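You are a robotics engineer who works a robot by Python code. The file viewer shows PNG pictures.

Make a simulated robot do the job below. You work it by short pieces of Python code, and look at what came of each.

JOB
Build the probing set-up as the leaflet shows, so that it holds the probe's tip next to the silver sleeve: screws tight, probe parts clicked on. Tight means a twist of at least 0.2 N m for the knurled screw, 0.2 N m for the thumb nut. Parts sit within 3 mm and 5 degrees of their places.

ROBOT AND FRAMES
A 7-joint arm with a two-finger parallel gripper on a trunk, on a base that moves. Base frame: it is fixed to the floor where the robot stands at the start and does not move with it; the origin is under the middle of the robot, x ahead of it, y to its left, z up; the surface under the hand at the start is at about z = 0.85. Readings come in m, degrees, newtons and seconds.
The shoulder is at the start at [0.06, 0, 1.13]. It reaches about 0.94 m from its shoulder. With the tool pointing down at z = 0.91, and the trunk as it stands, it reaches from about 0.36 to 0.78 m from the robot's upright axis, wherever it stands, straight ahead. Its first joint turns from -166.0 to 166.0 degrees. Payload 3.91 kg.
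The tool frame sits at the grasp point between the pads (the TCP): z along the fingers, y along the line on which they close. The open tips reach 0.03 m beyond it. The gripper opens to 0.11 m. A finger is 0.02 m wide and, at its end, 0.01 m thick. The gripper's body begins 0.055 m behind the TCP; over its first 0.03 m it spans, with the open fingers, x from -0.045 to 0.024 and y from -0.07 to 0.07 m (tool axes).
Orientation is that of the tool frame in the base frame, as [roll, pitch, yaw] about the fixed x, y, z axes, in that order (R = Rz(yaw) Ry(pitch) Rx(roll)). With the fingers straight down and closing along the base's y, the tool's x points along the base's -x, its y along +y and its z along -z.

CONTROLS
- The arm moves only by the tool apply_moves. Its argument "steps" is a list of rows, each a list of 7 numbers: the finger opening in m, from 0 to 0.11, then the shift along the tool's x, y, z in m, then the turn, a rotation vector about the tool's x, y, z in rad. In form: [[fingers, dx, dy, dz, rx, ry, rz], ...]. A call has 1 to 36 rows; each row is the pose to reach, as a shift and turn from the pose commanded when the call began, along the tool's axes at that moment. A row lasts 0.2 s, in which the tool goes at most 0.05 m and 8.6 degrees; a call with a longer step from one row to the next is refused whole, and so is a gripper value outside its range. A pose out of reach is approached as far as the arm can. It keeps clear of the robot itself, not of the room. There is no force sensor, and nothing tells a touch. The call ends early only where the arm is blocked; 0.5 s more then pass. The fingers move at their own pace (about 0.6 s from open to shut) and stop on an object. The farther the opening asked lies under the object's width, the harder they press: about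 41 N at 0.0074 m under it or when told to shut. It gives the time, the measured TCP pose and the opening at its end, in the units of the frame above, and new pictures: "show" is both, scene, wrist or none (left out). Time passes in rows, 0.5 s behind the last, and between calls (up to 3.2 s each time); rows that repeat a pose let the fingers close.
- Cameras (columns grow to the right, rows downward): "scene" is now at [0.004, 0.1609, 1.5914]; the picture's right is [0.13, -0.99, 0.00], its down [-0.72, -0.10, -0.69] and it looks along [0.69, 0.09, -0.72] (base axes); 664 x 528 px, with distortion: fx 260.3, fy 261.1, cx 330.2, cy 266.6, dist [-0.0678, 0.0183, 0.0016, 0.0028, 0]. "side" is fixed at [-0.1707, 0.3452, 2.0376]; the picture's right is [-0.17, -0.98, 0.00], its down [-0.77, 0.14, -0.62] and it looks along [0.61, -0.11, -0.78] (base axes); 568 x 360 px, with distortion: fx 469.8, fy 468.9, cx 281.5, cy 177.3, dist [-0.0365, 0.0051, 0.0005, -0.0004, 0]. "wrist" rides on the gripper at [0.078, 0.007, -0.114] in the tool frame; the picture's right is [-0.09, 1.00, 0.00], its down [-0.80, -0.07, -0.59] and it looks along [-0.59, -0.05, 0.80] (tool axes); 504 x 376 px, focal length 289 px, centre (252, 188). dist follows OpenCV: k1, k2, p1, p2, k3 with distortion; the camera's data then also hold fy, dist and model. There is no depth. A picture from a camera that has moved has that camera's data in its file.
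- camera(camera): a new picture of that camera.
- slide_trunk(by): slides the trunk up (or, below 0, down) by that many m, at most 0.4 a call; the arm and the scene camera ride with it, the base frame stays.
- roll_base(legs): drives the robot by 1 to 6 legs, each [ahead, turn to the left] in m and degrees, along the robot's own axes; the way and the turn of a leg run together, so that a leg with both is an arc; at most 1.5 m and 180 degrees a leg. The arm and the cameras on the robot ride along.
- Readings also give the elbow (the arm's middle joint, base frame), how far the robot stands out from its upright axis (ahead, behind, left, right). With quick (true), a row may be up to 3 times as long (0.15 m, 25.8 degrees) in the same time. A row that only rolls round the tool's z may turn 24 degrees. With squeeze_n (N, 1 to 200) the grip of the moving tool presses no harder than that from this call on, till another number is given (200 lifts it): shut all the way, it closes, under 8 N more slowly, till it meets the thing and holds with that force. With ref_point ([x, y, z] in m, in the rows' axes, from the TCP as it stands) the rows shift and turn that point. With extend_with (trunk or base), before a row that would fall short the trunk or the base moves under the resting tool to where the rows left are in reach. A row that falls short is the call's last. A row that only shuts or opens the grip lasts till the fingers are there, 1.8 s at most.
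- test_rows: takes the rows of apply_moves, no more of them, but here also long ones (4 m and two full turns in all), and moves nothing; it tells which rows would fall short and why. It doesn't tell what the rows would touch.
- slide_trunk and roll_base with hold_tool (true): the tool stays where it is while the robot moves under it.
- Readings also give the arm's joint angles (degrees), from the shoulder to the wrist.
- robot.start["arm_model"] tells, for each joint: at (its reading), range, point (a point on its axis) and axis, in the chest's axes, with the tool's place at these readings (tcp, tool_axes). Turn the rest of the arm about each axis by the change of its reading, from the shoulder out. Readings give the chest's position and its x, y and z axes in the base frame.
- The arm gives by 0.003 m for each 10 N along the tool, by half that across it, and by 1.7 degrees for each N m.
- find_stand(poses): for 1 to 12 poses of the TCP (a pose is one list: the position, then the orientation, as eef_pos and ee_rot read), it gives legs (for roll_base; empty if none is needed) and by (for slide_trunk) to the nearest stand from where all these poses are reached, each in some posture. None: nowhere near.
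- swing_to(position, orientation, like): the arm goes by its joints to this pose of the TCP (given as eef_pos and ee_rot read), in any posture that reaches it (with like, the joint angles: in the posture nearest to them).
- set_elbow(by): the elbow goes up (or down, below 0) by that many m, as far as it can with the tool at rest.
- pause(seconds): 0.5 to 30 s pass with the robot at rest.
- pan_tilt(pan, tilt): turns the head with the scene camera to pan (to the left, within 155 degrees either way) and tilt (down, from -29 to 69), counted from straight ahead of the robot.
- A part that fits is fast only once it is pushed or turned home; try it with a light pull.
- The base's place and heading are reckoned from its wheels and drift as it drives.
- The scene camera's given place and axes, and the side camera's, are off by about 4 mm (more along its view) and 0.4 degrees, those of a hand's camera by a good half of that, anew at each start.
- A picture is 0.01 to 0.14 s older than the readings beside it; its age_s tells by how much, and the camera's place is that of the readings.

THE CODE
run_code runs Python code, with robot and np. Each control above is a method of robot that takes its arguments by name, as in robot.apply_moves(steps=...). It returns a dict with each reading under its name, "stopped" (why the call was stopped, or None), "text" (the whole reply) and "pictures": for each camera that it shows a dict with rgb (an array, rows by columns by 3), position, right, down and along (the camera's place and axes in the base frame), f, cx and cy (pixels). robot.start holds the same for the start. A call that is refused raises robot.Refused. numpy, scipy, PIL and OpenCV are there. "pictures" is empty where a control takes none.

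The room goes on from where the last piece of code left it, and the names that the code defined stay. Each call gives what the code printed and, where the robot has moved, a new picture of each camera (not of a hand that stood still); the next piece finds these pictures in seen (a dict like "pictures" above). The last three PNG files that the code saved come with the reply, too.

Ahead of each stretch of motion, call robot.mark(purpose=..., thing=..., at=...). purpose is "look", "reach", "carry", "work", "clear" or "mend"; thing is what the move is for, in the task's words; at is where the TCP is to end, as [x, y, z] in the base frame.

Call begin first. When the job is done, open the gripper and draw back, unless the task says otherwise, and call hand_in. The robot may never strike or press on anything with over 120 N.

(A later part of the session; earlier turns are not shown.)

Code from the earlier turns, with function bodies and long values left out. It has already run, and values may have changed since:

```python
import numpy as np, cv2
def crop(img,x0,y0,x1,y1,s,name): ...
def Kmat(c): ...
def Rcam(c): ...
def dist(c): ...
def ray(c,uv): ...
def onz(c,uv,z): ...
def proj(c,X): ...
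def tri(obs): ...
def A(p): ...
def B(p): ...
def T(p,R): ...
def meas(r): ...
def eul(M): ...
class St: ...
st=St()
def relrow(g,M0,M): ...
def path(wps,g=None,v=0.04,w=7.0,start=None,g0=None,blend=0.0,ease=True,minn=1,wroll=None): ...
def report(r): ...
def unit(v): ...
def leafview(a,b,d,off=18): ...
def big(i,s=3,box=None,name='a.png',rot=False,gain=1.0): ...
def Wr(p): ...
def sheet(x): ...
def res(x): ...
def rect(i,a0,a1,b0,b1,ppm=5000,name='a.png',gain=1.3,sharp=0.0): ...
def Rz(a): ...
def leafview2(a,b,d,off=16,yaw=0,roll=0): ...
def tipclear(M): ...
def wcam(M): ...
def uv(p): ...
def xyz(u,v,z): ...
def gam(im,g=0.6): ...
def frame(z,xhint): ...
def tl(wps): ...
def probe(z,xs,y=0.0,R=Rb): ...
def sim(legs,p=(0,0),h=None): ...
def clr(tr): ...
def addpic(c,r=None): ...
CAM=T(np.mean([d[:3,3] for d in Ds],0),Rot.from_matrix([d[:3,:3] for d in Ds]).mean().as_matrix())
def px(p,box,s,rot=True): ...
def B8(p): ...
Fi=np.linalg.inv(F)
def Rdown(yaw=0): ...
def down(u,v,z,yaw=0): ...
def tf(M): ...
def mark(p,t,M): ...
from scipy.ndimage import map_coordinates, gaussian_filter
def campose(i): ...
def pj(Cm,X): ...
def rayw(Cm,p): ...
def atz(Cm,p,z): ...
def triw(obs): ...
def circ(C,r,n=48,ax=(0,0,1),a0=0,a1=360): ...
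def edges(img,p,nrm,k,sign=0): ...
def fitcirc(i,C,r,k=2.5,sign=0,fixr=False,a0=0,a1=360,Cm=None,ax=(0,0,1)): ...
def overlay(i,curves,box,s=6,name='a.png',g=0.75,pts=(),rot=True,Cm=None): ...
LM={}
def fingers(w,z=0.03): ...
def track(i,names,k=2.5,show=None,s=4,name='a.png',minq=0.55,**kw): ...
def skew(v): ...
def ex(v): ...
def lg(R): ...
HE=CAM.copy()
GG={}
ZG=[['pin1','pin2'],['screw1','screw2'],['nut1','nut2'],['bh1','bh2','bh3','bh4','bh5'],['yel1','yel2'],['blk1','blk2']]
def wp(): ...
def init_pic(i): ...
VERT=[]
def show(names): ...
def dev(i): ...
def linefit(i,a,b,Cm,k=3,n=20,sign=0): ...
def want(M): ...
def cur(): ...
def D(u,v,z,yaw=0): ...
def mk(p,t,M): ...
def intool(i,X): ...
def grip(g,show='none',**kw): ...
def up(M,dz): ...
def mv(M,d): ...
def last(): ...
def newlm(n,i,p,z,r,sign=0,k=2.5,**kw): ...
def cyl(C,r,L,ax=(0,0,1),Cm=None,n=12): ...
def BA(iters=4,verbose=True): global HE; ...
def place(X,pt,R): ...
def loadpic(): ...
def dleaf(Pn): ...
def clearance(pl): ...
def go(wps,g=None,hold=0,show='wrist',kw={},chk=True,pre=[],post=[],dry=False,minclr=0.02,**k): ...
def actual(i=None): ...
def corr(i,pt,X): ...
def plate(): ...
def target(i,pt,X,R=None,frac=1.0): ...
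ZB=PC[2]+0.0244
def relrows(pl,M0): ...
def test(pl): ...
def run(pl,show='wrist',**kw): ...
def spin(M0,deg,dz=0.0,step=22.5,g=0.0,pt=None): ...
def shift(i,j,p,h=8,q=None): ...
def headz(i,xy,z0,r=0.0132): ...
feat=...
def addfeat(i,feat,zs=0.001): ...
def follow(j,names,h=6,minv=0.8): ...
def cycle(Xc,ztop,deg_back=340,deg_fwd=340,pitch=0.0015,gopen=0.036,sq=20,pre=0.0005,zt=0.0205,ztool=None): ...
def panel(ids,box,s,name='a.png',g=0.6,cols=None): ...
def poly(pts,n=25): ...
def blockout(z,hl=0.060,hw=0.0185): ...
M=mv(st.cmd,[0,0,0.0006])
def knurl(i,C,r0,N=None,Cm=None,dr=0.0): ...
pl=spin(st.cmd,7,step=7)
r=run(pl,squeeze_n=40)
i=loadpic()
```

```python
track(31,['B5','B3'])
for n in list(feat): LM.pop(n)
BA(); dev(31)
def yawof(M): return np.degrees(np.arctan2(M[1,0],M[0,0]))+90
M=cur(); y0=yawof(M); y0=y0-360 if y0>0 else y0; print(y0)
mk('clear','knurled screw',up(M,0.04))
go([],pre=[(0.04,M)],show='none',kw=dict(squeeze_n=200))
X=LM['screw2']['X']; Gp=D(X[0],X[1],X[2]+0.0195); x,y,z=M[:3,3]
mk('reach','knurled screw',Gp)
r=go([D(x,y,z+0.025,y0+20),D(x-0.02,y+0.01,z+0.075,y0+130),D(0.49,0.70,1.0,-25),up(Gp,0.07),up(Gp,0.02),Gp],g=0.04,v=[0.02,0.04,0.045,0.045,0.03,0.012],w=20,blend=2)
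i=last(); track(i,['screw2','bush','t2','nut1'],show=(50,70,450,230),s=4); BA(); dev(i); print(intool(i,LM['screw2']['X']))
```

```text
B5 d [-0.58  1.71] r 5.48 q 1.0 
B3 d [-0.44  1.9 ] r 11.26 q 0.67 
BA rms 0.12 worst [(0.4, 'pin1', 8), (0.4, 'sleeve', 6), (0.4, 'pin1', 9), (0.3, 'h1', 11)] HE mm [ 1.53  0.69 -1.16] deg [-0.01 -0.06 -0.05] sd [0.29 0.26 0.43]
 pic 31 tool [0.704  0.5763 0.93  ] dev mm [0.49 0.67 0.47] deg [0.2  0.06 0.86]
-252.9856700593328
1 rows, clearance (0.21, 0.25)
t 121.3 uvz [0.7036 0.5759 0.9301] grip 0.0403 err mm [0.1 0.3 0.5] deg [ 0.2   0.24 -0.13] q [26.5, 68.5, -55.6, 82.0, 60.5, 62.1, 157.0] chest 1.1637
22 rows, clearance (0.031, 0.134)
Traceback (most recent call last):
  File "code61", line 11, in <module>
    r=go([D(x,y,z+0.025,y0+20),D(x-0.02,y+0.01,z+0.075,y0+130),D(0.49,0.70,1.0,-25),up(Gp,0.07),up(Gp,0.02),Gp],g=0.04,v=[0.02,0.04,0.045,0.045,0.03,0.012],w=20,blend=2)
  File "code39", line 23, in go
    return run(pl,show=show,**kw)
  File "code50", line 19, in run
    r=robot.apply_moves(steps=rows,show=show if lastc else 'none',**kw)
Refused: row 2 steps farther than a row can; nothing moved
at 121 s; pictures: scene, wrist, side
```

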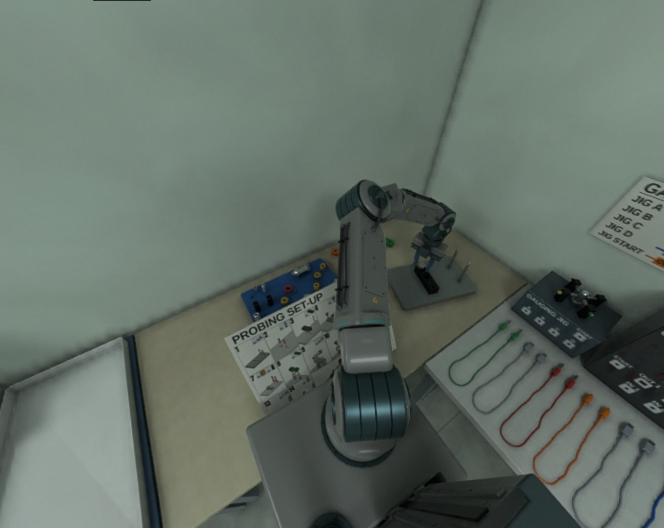

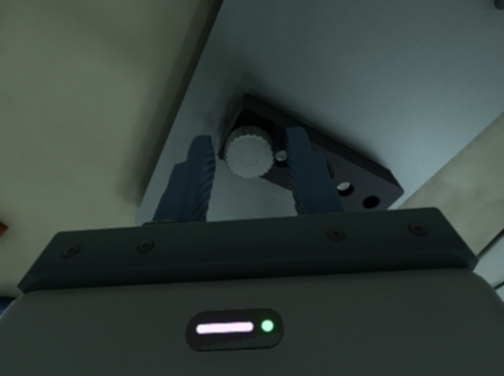

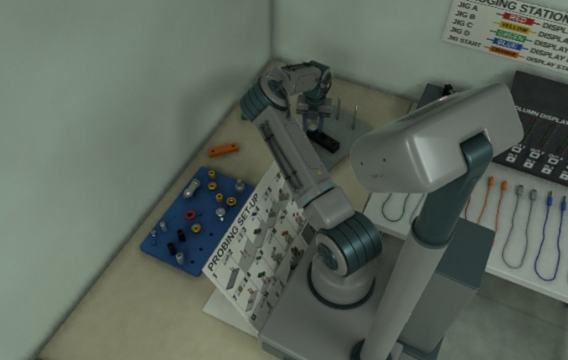

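```python
def unwind(deg,rise,g):
    n=int(np.ceil(abs(deg)/23.5)); w=np.ones(n+1); w[0]=0.5; w[-1]=0.5; s=np.cumsum(w)/w.sum(); M=cur()
    return [(g,M@T([0,0,-rise*t],Rz(-deg*t))) for t in s]
def leave(deg,g,wps,**k):
    for rise in (0.02,0.008,0.0):
        pre=unwind(deg,rise,g); M=pre[-1][1]
        try: return go(wps(M),pre=pre,**k)
        except robot.Refused as e: print('refused',rise,e)
r=leave(120,0.04,lambda M:[D(x,y,z+0.04,y0+128),D(x-0.02,y+0.01,z+0.075,y0+150),D(0.49,0.70,1.0,-50),up(Gp,0.07),up(Gp,0.02),Gp],v=[0.02,0.04,0.045,0.045,0.03,0.012],w=8.3,blend=2)
i=last(); track(i,['screw2','bush','t2','nut1'],show=(50,70,450,230),s=4); BA(); dev(i); print(intool(i,LM['screw2']['X']))
```

```text
29 rows, clearance (0.03, 0.122)
refused 0.02 row 2 steps farther than a row can; nothing moved
29 rows, clearance (0.031, 0.122)
t 127.6 uvz [0.2737 0.6776 0.92  ] grip 0.0403 err mm [-0.7 -1.1  0.2] deg [ 0.2  -0.2  -0.11] q [5.9, 37.7, -5.5, 122.9, 9.1, 19.6, -20.6] chest 1.1637
  pic 32 wrist
screw2 d [-0.13 -0.74] r 13.29 q 0.73 
bush d [-0.21 -0.84] r 15.21 q 0.92 
t2 d [ 1.02 -0.27] r 5.51 q 1.0 
nut1 d [ 0.95 -0.14] r 13.32 q 0.82 
BA rms 0.12 worst [(0.4, 'pin1', 8), (0.4, 'sleeve', 6), (0.4, 'pin1', 9), (0.3, 'h1', 11)] HE mm [ 1.52  0.77 -1.19] deg [-0.   -0.05 -0.01] sd [0.28 0.25 0.43]
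 pic 32 tool [0.2745 0.6784 0.9199] dev mm [ 0.09 -0.15  0.12] deg [ 0.13 -0.27 -0.  ]
[0.     0.0002 0.0196]
at 128 s; pictures: scene, wrist, side, a.png
```

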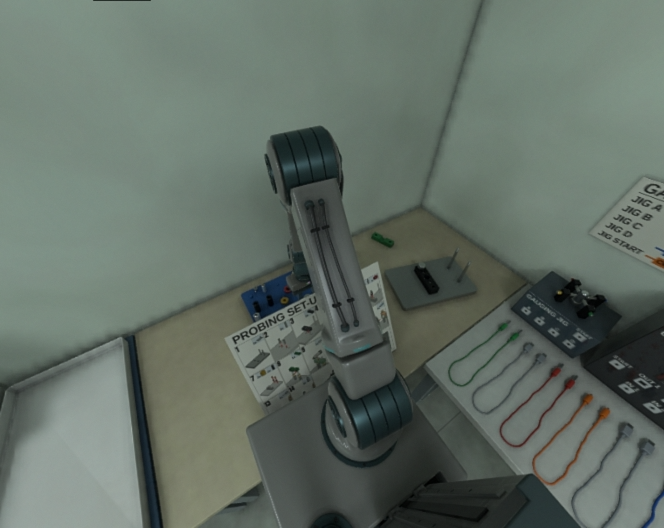

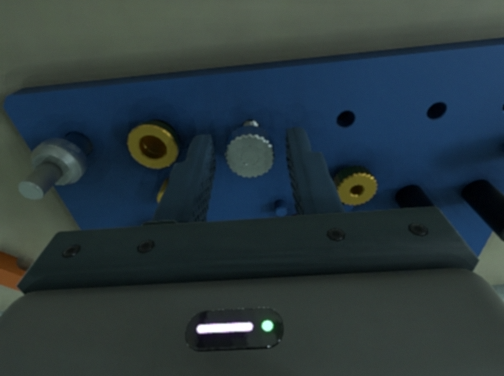

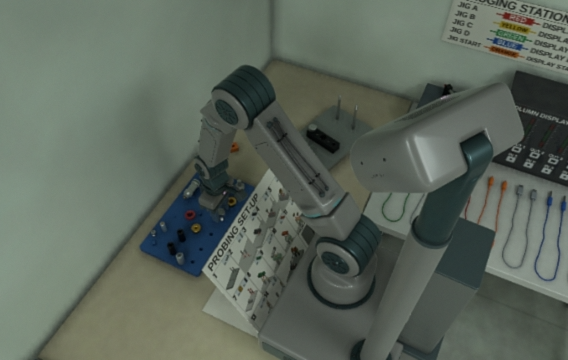

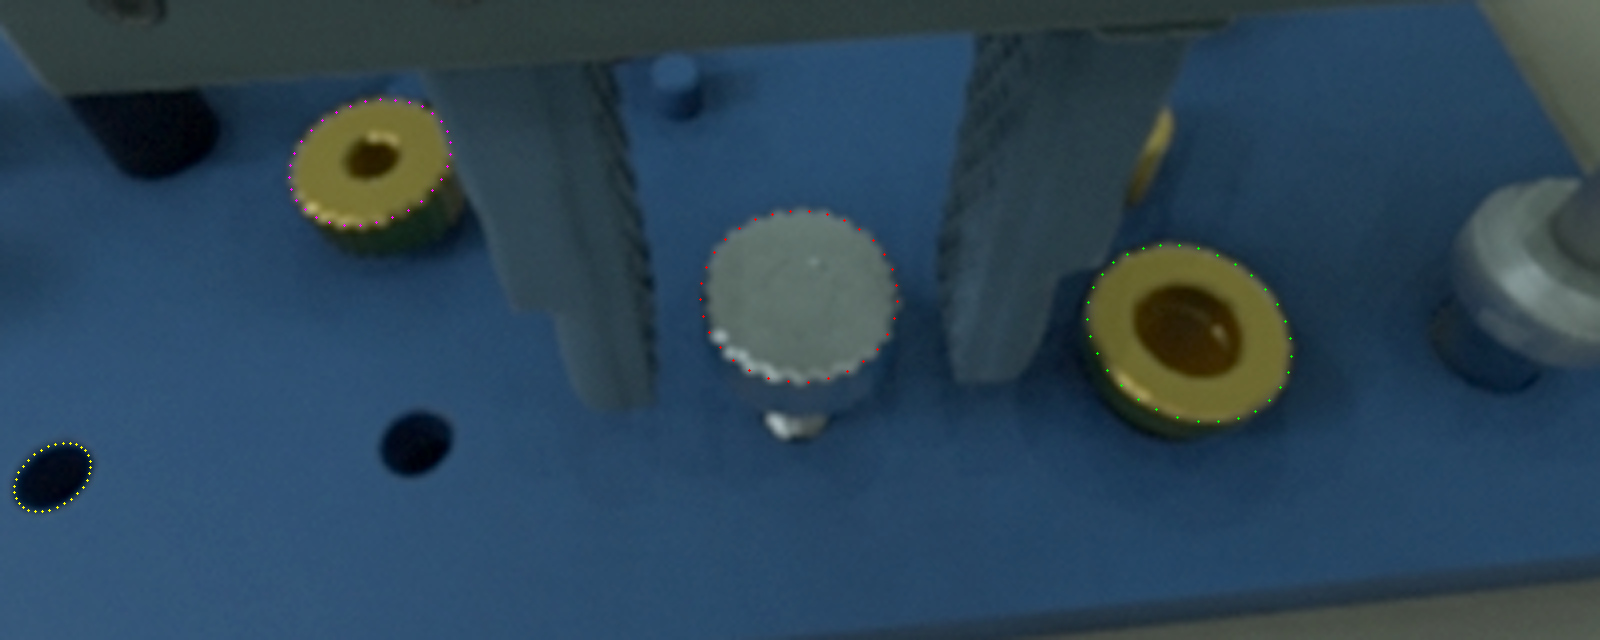

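```python
newlm('t3',32,px((417,443),(50,70,450,230),4),LM['t1']['X'][2],0.0053,1); ZG[-1]=ZG[-1]; ZG.append(['t2','t3'])
M=cur(); tip=np.array([0.0002,0,0.0665])
Tg=place(np.r_[LM['h4']['X'][:2],ZB+0.022],tip,Rdown(100))
mk('carry','knurled screw',up(Tg,-0.046))
r=go([up(M,0.025),mv(M,[0,0.01,0.095]),D(0.47,0.71,1.02,35),up(Tg,0.035),Tg],pre=[(0.0,M)],v=[0.015,0.03,0.045,0.045,0.02],w=8.3,blend=2)
i=last(); track(i,['B3','B5'],show=(90,40,330,190),s=6); BA(); dev(i)
f=fitcirc(i,[0,0,0.066],0.005,Cm=HE,a0=-70,a1=70,fixr=True,sign=-1); print(f)
print(fitcirc(i,[0,0,0.0196],0.0132,Cm=HE)); print(intool(i,LM['B5']['X']))
overlay(i,[circ(np.r_[LM['h1']['X'][:2],0.9104],0.0133)],(90,40,330,190),6,'b.png')
```

```text
t3 [0.2144 0.6777 0.8639] 5.49 1.0
21 rows, clearance (0.034, 0.12)
t 132.5 uvz [0.6772 0.4881 0.9823] grip 0.0243 err mm [-0.1  0.4 -0.4] deg [-0.18 -0.13  0.19] q [73.5, 41.7, 12.5, 97.9, -12.9, 41.7, -156.4] chest 1.1639
  pic 33 wrist
B3 d [0.45 1.78] r 11.37 q 0.78 
B5 d [0.24 1.06] r 5.38 q 0.52 REJ
BA rms 0.12 worst [(0.4, 'pin1', 8), (0.4, 'sleeve', 6), (0.4, 'pin1', 9), (0.3, 'h1', 11)] HE mm [ 1.6   0.83 -1.38] deg [ 0.   -0.04  0.04] sd [0.28 0.25 0.42]
 pic 33 tool [0.6781 0.4885 0.9824] dev mm [ 0.63  0.63 -0.29] deg [-0.11 -0.12  0.13]
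{'p': array([250.0079, 120.8086]), 'r': np.float64(0.005), 'C': array([0.0002, 0.0002, 0.0662]), 'rms': 0.09394780640005058, 'q': 1.0}
{'p': array([248.8157, 155.2763]), 'r': np.float64(0.01263372461883884), 'C': array([ 0.0006, -0.0003,  0.02  ]), 'rms': 0.4987630766132256, 'q': 0.55}
[-0.0011  0.0005  0.0875]
at 132 s; pictures: scene, wrist, side, a.png, b.png
```

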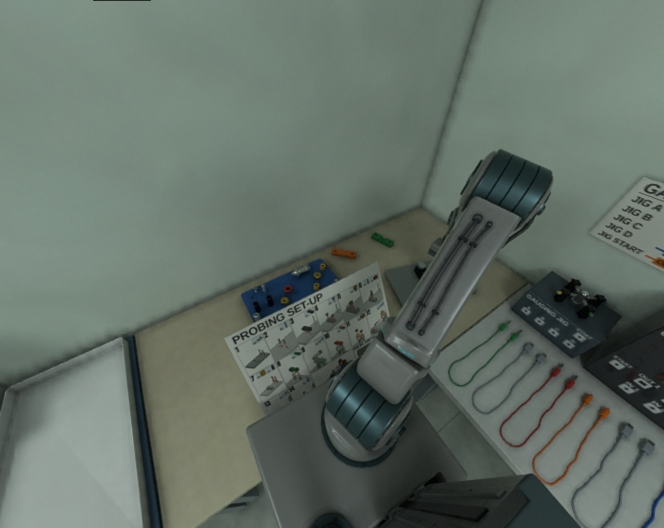

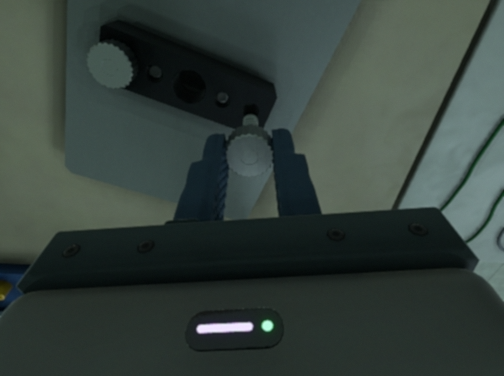

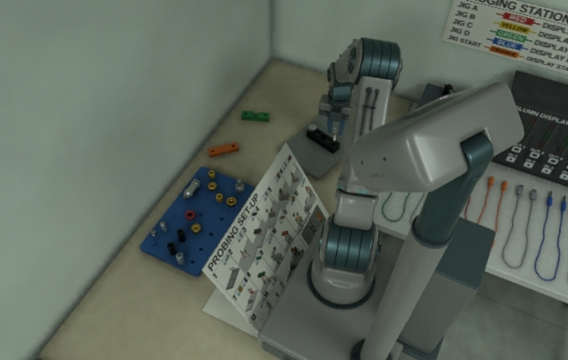

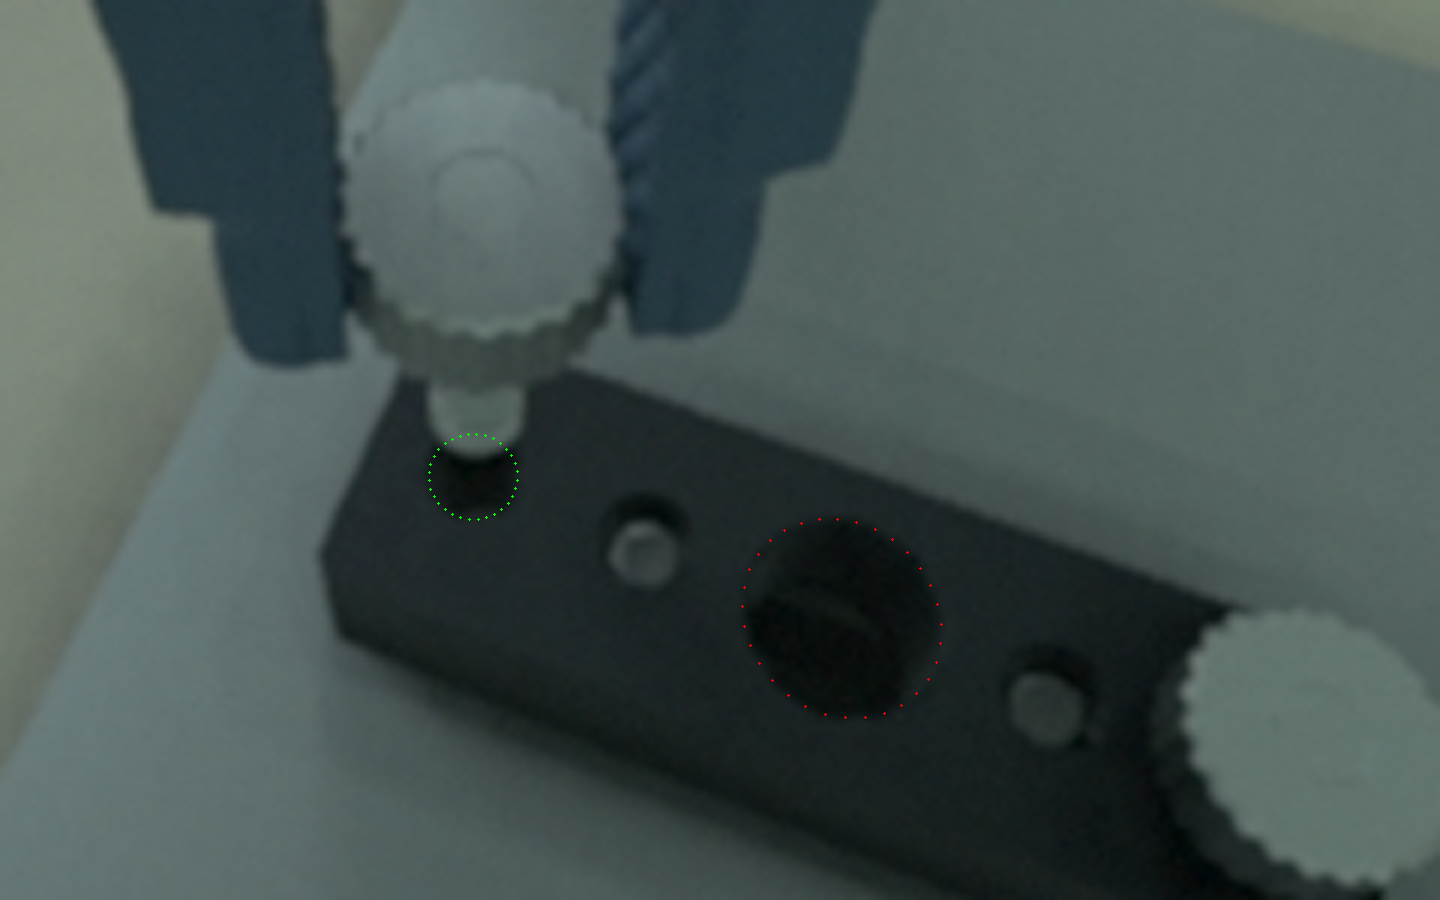

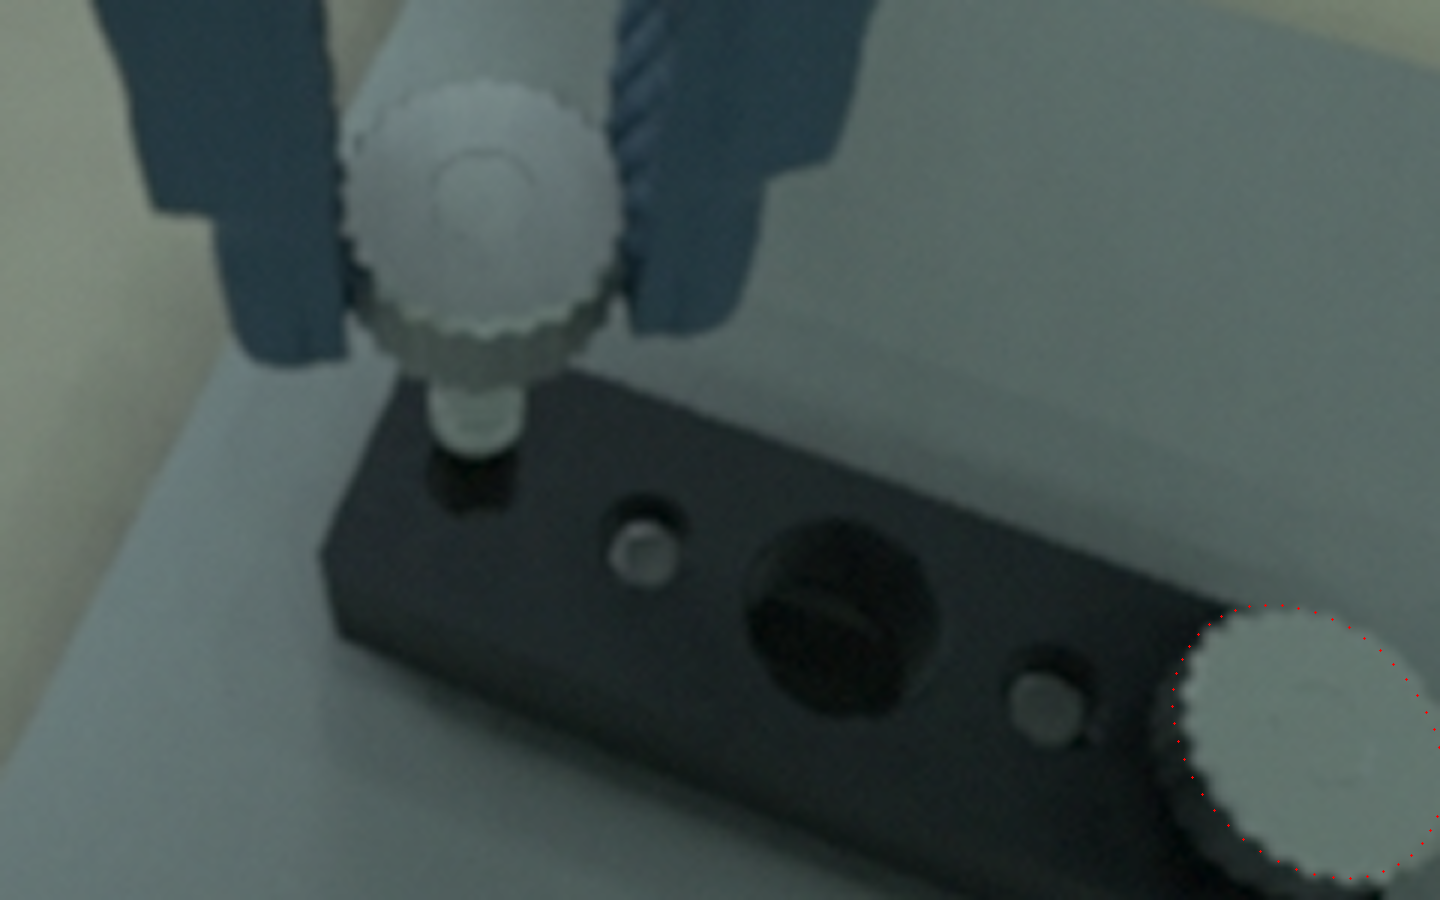

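```python
newlm('S1',33,pj(campose(33),np.r_[LM['h1']['X'][:2],0.9104])[0],0.9104,0.0133,k=3); VERT.append(('S1','h1',np.array([0,0,0.040]),(0.0002,0.0002,0.002)))
BA(); show(['S1','h4','B5']); PC,PA,PD,PY=plate()
tip=np.array([0.0002,0.0001,0.0665]); X=np.r_[(LM['h4']['X'][:2]+LM['B5']['X'][:2])/2,PC[2]]
Tg=target(33,tip,X,Rdown(104),0.8)
r=go([up(Tg,0.030),up(Tg,0.018),up(Tg,-0.002)],v=[0.01,0.005,0.008],w=8)
i=loadpic(); track(i,['B3','S1'],show=(50,40,330,200),s=5); BA(); dev(i); print(knurl(i,[0,0,0.020],0.0132,24))
```

```text
S1 [0.7037 0.5771 0.9104] 13.49 0.8166666666666667
BA rms 0.13 worst [(0.4, 'pin1', 8), (0.4, 'B3', 33), (0.4, 'sleeve', 6), (0.4, 'pin1', 9)] HE mm [ 1.52  0.8  -1.27] deg [-0.   -0.04  0.02] sd [0.28 0.25 0.41]
  S1 [0.7039 0.5761 0.9122] sd [0.2 0.3 0.8] r 13.5 [33]
  h4 [0.6775 0.4878 0.8705] sd [0.2 0.2 0.5] r 5.0 [10, 11, 12, 13, 14, 16, 17, 20]
  B5 [0.6773 0.4877 0.895 ] sd [0.2 0.2 0.5] r 5.5 [23, 24, 31]
8 rows, clearance (0.18, 0.339)
t 134.3 uvz [0.6771 0.4875 0.9364] grip 0.0243 err mm [0.3 0.2 1. ] deg [0.03 0.25 0.  ] q [75.8, 47.0, 15.4, 97.8, -18.1, 37.8, -156.3] chest 1.1642
  pic 34 wrist
B3 d [-0.59 -0.43] r 11.4 q 0.6 
S1 d [ 0.57 -1.34] r 13.01 q 0.62 
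BA rms 0.14 worst [(0.5, 'B3', 33), (0.4, 'pin1', 8), (0.4, 'sleeve', 6), (0.4, 'pin1', 9)] HE mm [ 1.51  0.82 -1.26] deg [-0.   -0.03  0.02] sd [0.27 0.25 0.41]
 pic 34 tool [0.6774 0.4879 0.9371] dev mm [0.6  0.56 1.73] deg [ 0.06  0.16 -0.04]
(24, np.float64(2.2), 4.7, 4.9, 3.4)
at 134 s; pictures: scene, wrist, side, a.png
```

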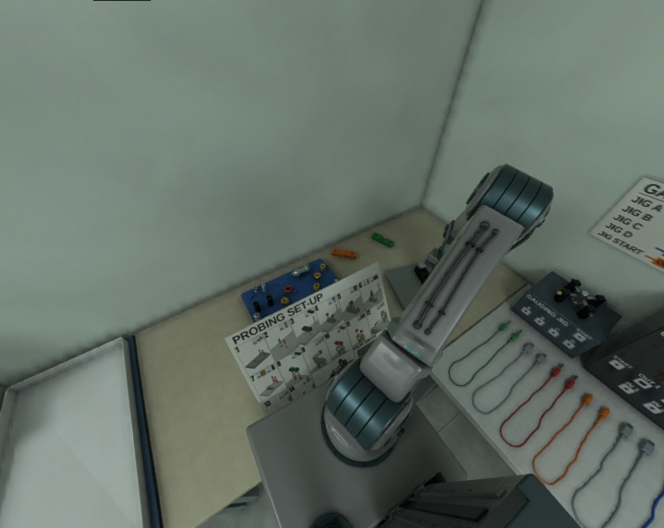

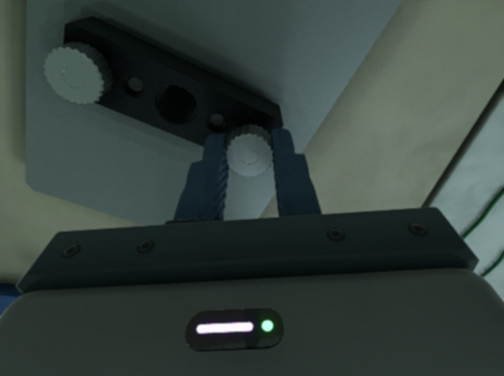

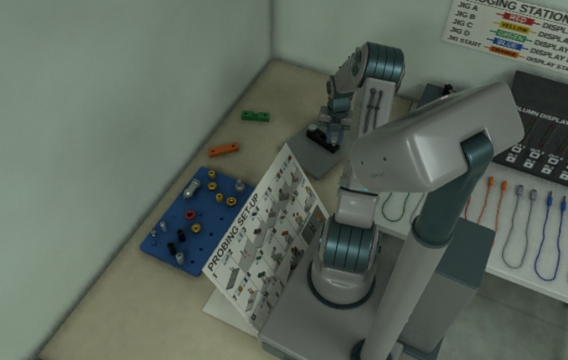

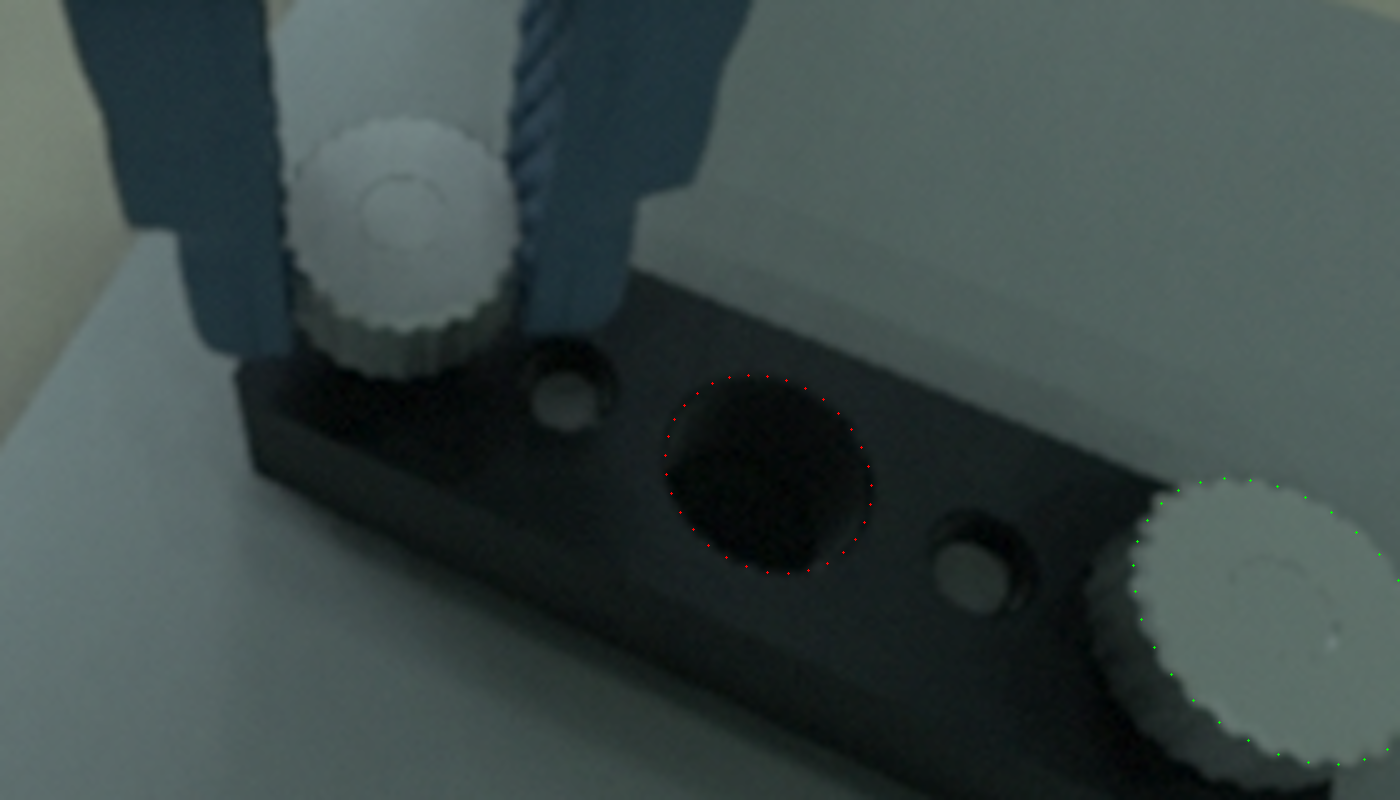

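```python
mk('work','knurled screw',cur())
pl=spin(st.cmd,340,dz=0.0022,step=23.5); t=test(pl); assert 'every row' in t,t
r=run(pl); i=loadpic(); print('elbow',uv(r['elbow']))
xy=LM['h4']['X'][:2]
def screwstate(i,z0):
    track(i,['S1','B3'],k=3.5); BA(verbose=False); dev(i)
    z,f=headz(i,xy,z0); kn=knurl(i,[0,0,0.020],0.0132,24); print('HEAD',round(z,4),'knurl',kn); return z,kn[2]
zt,ph=screwstate(i,0.915)
for k in range(3):
    za=actual()[2,3]
    i=cycle(xy-[0.0003,0.0003],za-0.0205,ztool=za,pitch=0.00135,sq=200,pre=0.0003)
    z,p2=screwstate(i,zt-0.0013); d=(p2-ph-10+7.5)%15-7.5; print('advance',round((zt-z)*1000,2),'slip',round(d,1)); zt,ph=z,p2
    if abs(d)>2.5: break
big(i,4,(30,40,350,230),rot=True,gain=1.4)
```

```text
t 137.9 uvz [0.6779 0.487  0.9358] grip 0.0243 err mm [ 1.1 -0.3  2.7] deg [ 0.19 -0.51 -0.  ] q [26.9, 63.5, -57.4, 98.2, 64.1, 57.1, 124.7] chest 1.1638
  pic 35 wrist
elbow [0.3801 0.5623 1.3151]
S1 d [-0.82 -2.07] r 13.25 q 0.37 REJ
B3 d [-0.86 -1.09] r 11.65 q 0.65 
 pic 35 tool [0.6775 0.4877 0.9361] dev mm [0.72 0.36 2.93] deg [ 0.2  -0.39 -0.06]
HEAD 0.9144 knurl (23, np.float64(2.5), 3.5, 3.3, 7.7)
t 146.5 uvz [0.6774 0.4886 0.9348] grip 0.0243 err mm [0.2 1.1 0.3] deg [ 0.02 -0.26  0.1 ] q [27.0, 63.4, -57.2, 98.1, 63.7, 57.0, 124.9] chest 1.1633
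  pic 36 wrist
S1 d [-0.31  1.14] r 13.17 q 0.3 REJ
B3 d [-1.06  0.55] r 11.66 q 0.63 
 pic 36 tool [0.6776 0.4878 0.9344] dev mm [ 0.47  0.25 -0.07] deg [ 0.06 -0.23  0.05]
HEAD 0.9129 knurl (23, np.float64(2.5), 14.4, 14.3, 5.1)
advance 1.52 slip 0.9
t 154.7 uvz [0.6777 0.4887 0.9349] grip 0.0239 err mm [0.5 1.2 2. ] deg [ 0.05 -0.12 -0.1 ] q [27.0, 63.6, -57.4, 98.0, 64.0, 57.3, 125.1] chest 1.1637
  pic 37 wrist
S1 d [-0.93  0.48] r 13.14 q 0.33 REJ
B3 d [-1.34  0.4 ] r 11.63 q 0.67 
 pic 37 tool [0.6781 0.4881 0.9349] dev mm [0.92 0.56 2.06] deg [ 0.05 -0.14 -0.1 ]
HEAD 0.9113 knurl (23, np.float64(2.4), 9.5, 9.5, 2.2)
advance 1.53 slip 0.1
t 163.1 uvz [0.6771 0.4876 0.935 ] grip 0.0238 err mm [-0.1  0.1  1.7] deg [ 0.13 -0.06 -0.3 ] q [26.4, 64.5, -58.5, 97.9, 65.2, 58.3, 124.6] chest 1.166
  pic 38 wrist
S1 d [0.51 1.32] r 13.15 q 0.35 REJ
B3 d [-0.38  1.13] r 11.57 q 0.62 
 pic 38 tool [0.6777 0.488  0.9353] dev mm [0.56 0.5  1.94] deg [ 0.18 -0.09 -0.32]
HEAD 0.9097 knurl (23, np.float64(2.1), 5.5, 5.4, 10.7)
advance 1.61 slip 1.0
at 163 s; pictures: scene, wrist, side, a.png
```

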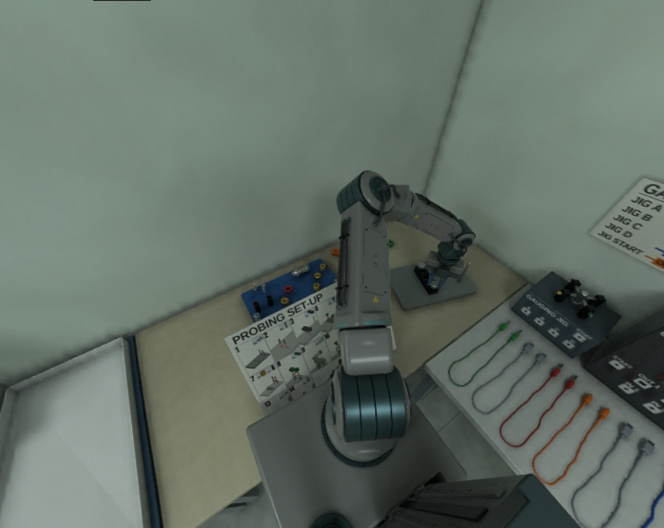

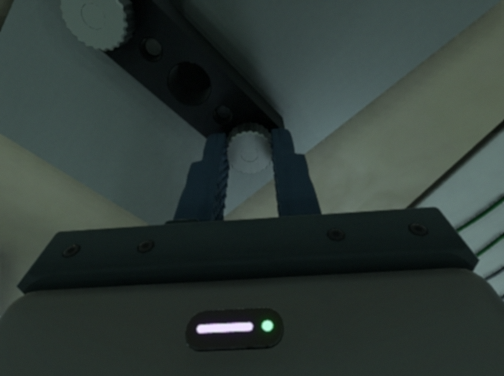

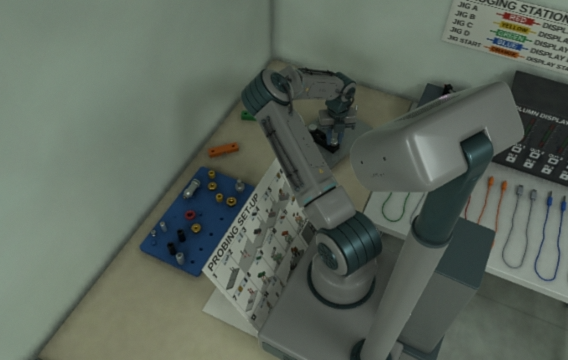

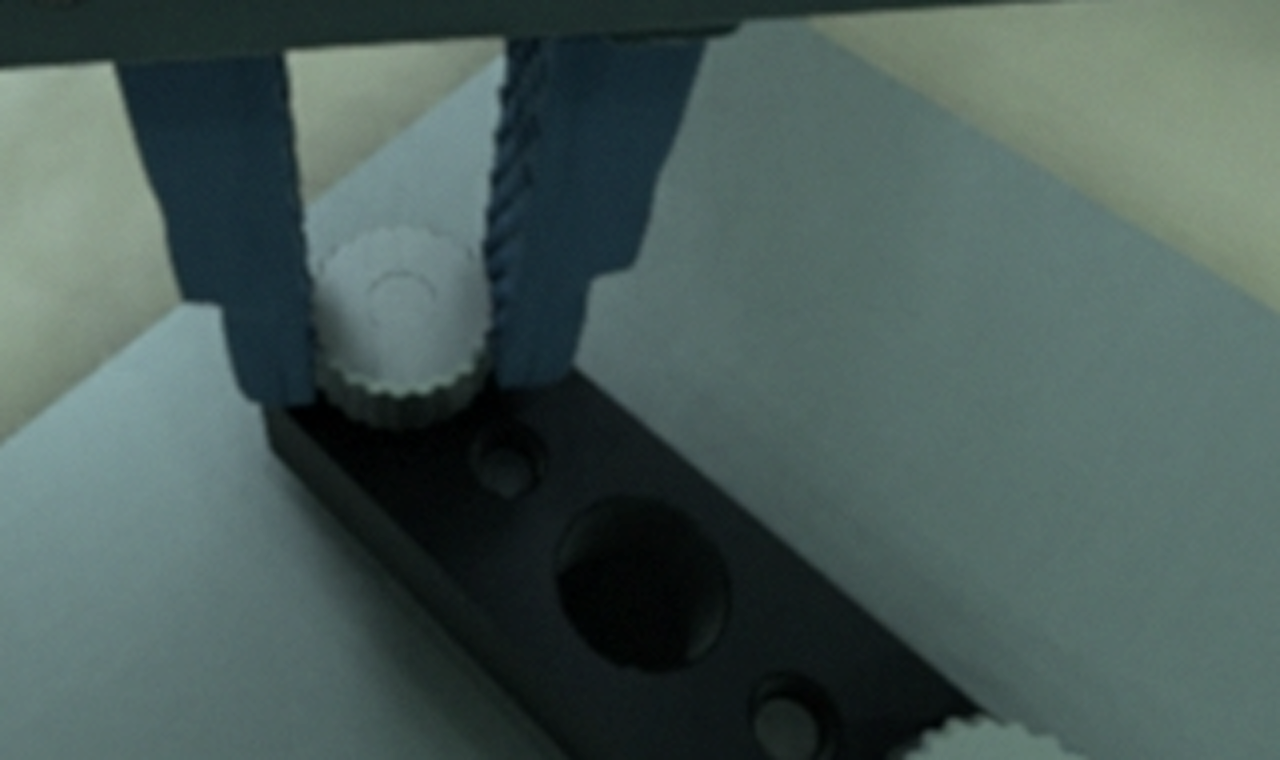

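```python
panel([35,36,37,38],(200,85,285,190),5,g=0.55)
for i in (34,35,36,37,38):
    c=st.pics[i]; f=fitcirc(i,[0,0,0.021],0.0132,Cm=HE,k=3.5); g=fitcirc(i,[0,0,0.034],0.013,Cm=HE,k=4,a0=-45,a1=45,fixr=True,sign=-1)
    print(i,'cmd',(GG[0]@Fi@c['cmd'])[:3,3],'meas',(Fi@c['meas'])[:3,3],'cam',(Fi@T(c['position'],Rcam(c))@np.linalg.inv(CAM))[:3,3],'head px',f['p'].round(2),round(f['r']*1000,2),'rim',g['p'].round(2))
for i in (35,36,37,38):
    print(i,shift(35,i,(189,82),14)[0],shift(35,i,(283,124),5)[0],shift(35,i,(152,48),10)[0])
```

```text
34 cmd [0.6768 0.4874 0.9353] meas [0.6771 0.4875 0.9364] cam [0.678  0.4887 0.9371] head px [248.65 155.28] 12.76 rim [249.7  144.94]
35 cmd [0.6768 0.4874 0.9331] meas [0.6779 0.487  0.9358] cam [0.6775 0.4894 0.9362] head px [249.37 154.9 ] 12.88 rim [249.18 144.88]
36 cmd [0.6771 0.4875 0.9345] meas [0.6774 0.4886 0.9348] cam [0.6771 0.4876 0.9344] head px [249.17 154.98] 12.88 rim [249.18 145.03]
37 cmd [0.6772 0.4875 0.9329] meas [0.6777 0.4887 0.9349] cam [0.6777 0.4884 0.9353] head px [249.34 154.15] 12.75 rim [249.24 144.46]
38 cmd [0.6772 0.4875 0.9333] meas [0.6771 0.4876 0.935 ] cam [0.6774 0.4883 0.9359] head px [249.51 151.86] 12.45 rim [249.35 143.14]
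35 [189.  82.] [283. 124.] [152.  48.]
36 [188.5    82.625] [283. 124.] [151.125  48.75 ]
37 [188.625  83.75 ] [283. 124.] [151.125  49.625]
38 [189.   83.5] [283. 124.] [151.625  49.5  ]
at 163 s; pictures: a.png
```

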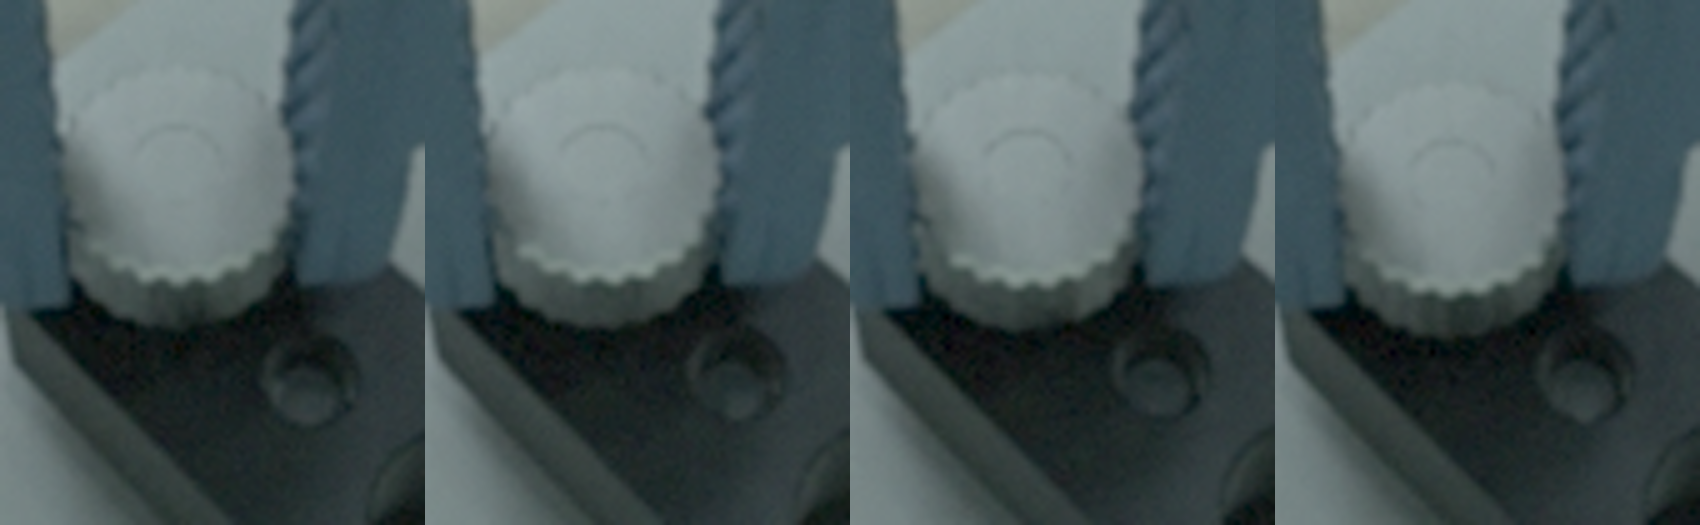

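```python
ph=knurl(38,[0,0,0.024],0.0132,24)[3]
i=cycle(xy-[0.0003,0.0003],0.9305-0.0205,ztool=actual()[2,3]-0.0005,deg_back=265,deg_fwd=130,pitch=0.0012,sq=40,pre=0.0)
dev(i); kn=knurl(i,[0,0,0.020],0.0132,24); d=(kn[3]-ph-265+7.5)%15-7.5; print(kn,'slip',d); ph=kn[3]
big(i,4,(100,60,400,230),rot=True,gain=1.4)
```

```text
t 168.8 uvz [0.6769 0.489  0.9312] grip 0.0239 err mm [-0.3  1.5  1.1] deg [ 0.2  -0.15  0.4 ] q [40.2, 52.3, -34.8, 97.9, 41.4, 43.4, 3.2] chest 1.1632
  pic 39 wrist
 pic 39 tool [0.6764 0.4883 0.9318] dev mm [-0.77  0.78  1.73] deg [ 0.13 -0.1   0.33]
(24, np.float64(6.5), 12.4, 12.3, 0.3) slip -3.1000000000000227
at 169 s; pictures: scene, wrist, side, a.png
```

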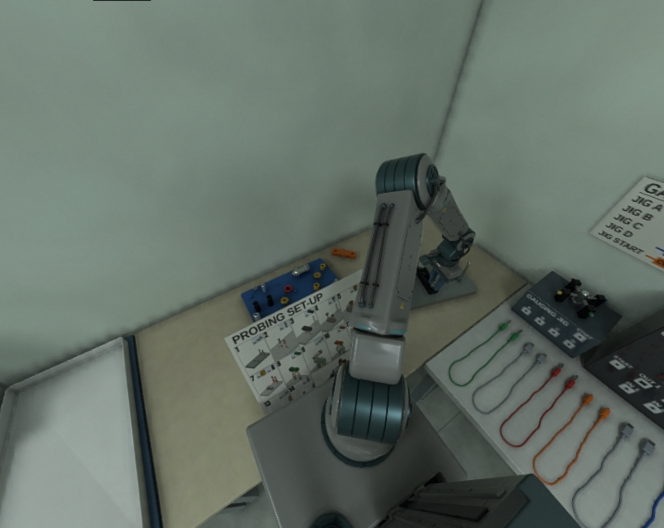

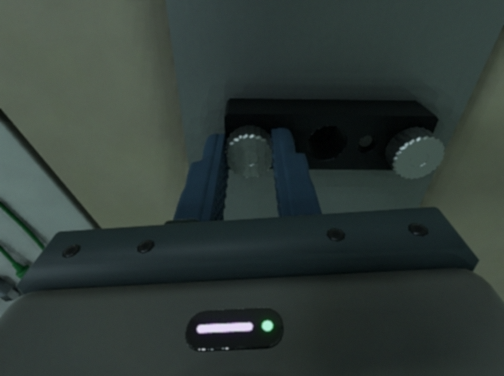

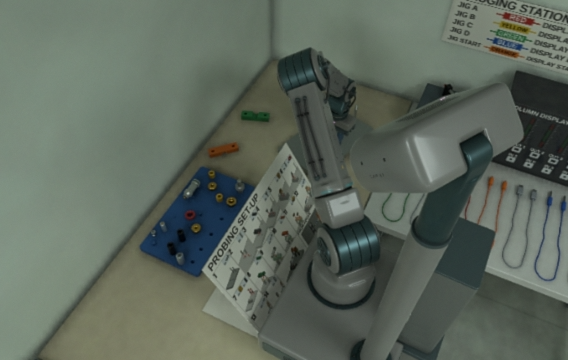

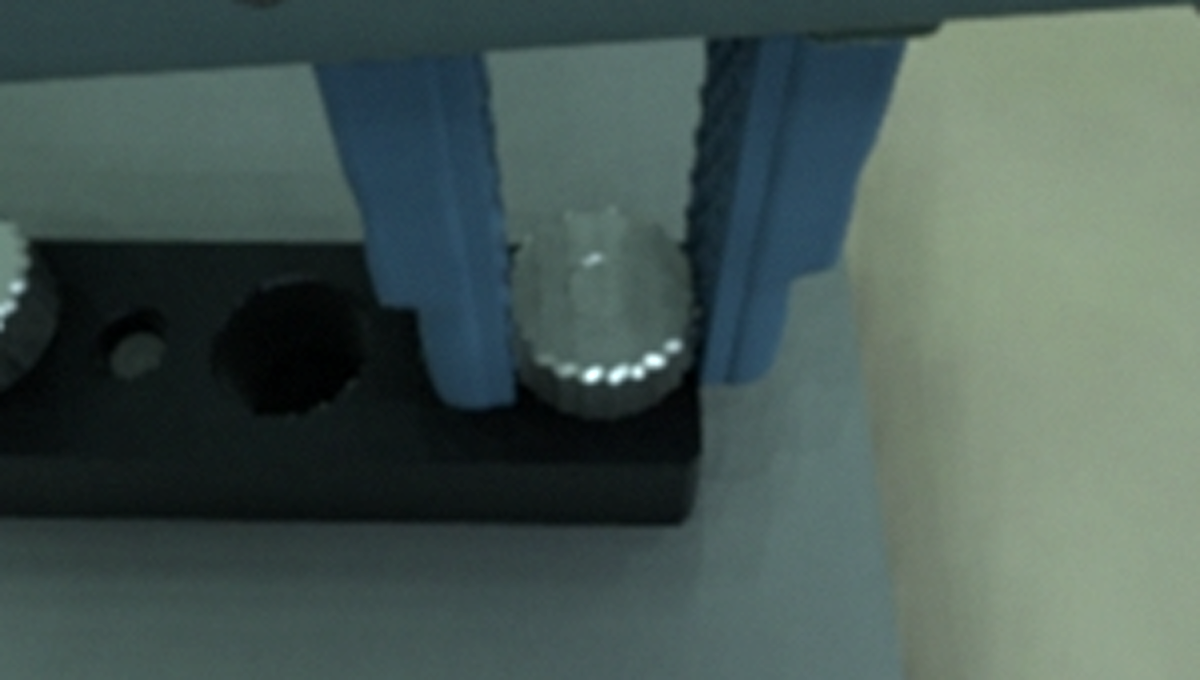

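```python
r=run(spin(st.cmd,22,step=8),squeeze_n=40); i=loadpic(); track(i,['S1','B3'],k=3.5); BA(); dev(i)
kn=knurl(i,[0,0,0.020],0.0132,24); print(kn,'slip',(kn[3]-ph+7.5)%15-7.5); ph=kn[3]
print(headz(i,xy,0.910)[0],LM['S1']['X'])
panel([39,i],(215,115,285,190),11,g=0.8)
```

```text
t 169.9 uvz [0.6772 0.4887 0.9312] grip 0.0244 err mm [0.  1.2 1.1] deg [ 0.21 -0.17  0.7 ] q [37.6, 53.8, -38.9, 98.0, 46.0, 45.2, 21.6] chest 1.1632
  pic 40 wrist
S1 d [ 0.27 -0.44] r 13.19 q 0.67 
B3 d [ 0.26 -1.07] r 11.15 q 0.57 
BA rms 0.14 worst [(0.6, 'B3', 33), (0.4, 'pin1', 8), (0.4, 'sleeve', 6), (0.4, 'pin1', 9)] HE mm [ 1.5   0.84 -1.23] deg [-0.01 -0.04  0.03] sd [0.26 0.24 0.41]
 pic 40 tool [0.6774 0.488  0.9322] dev mm [0.19 0.48 2.1 ] deg [ 0.17 -0.11  0.67]
(23, np.float64(4.9), 6.8, 6.7, 9.8) slip -5.6000000000000005
0.9097552447470129 [0.7039 0.5761 0.9115]
at 170 s; pictures: scene, wrist, side, a.png
```

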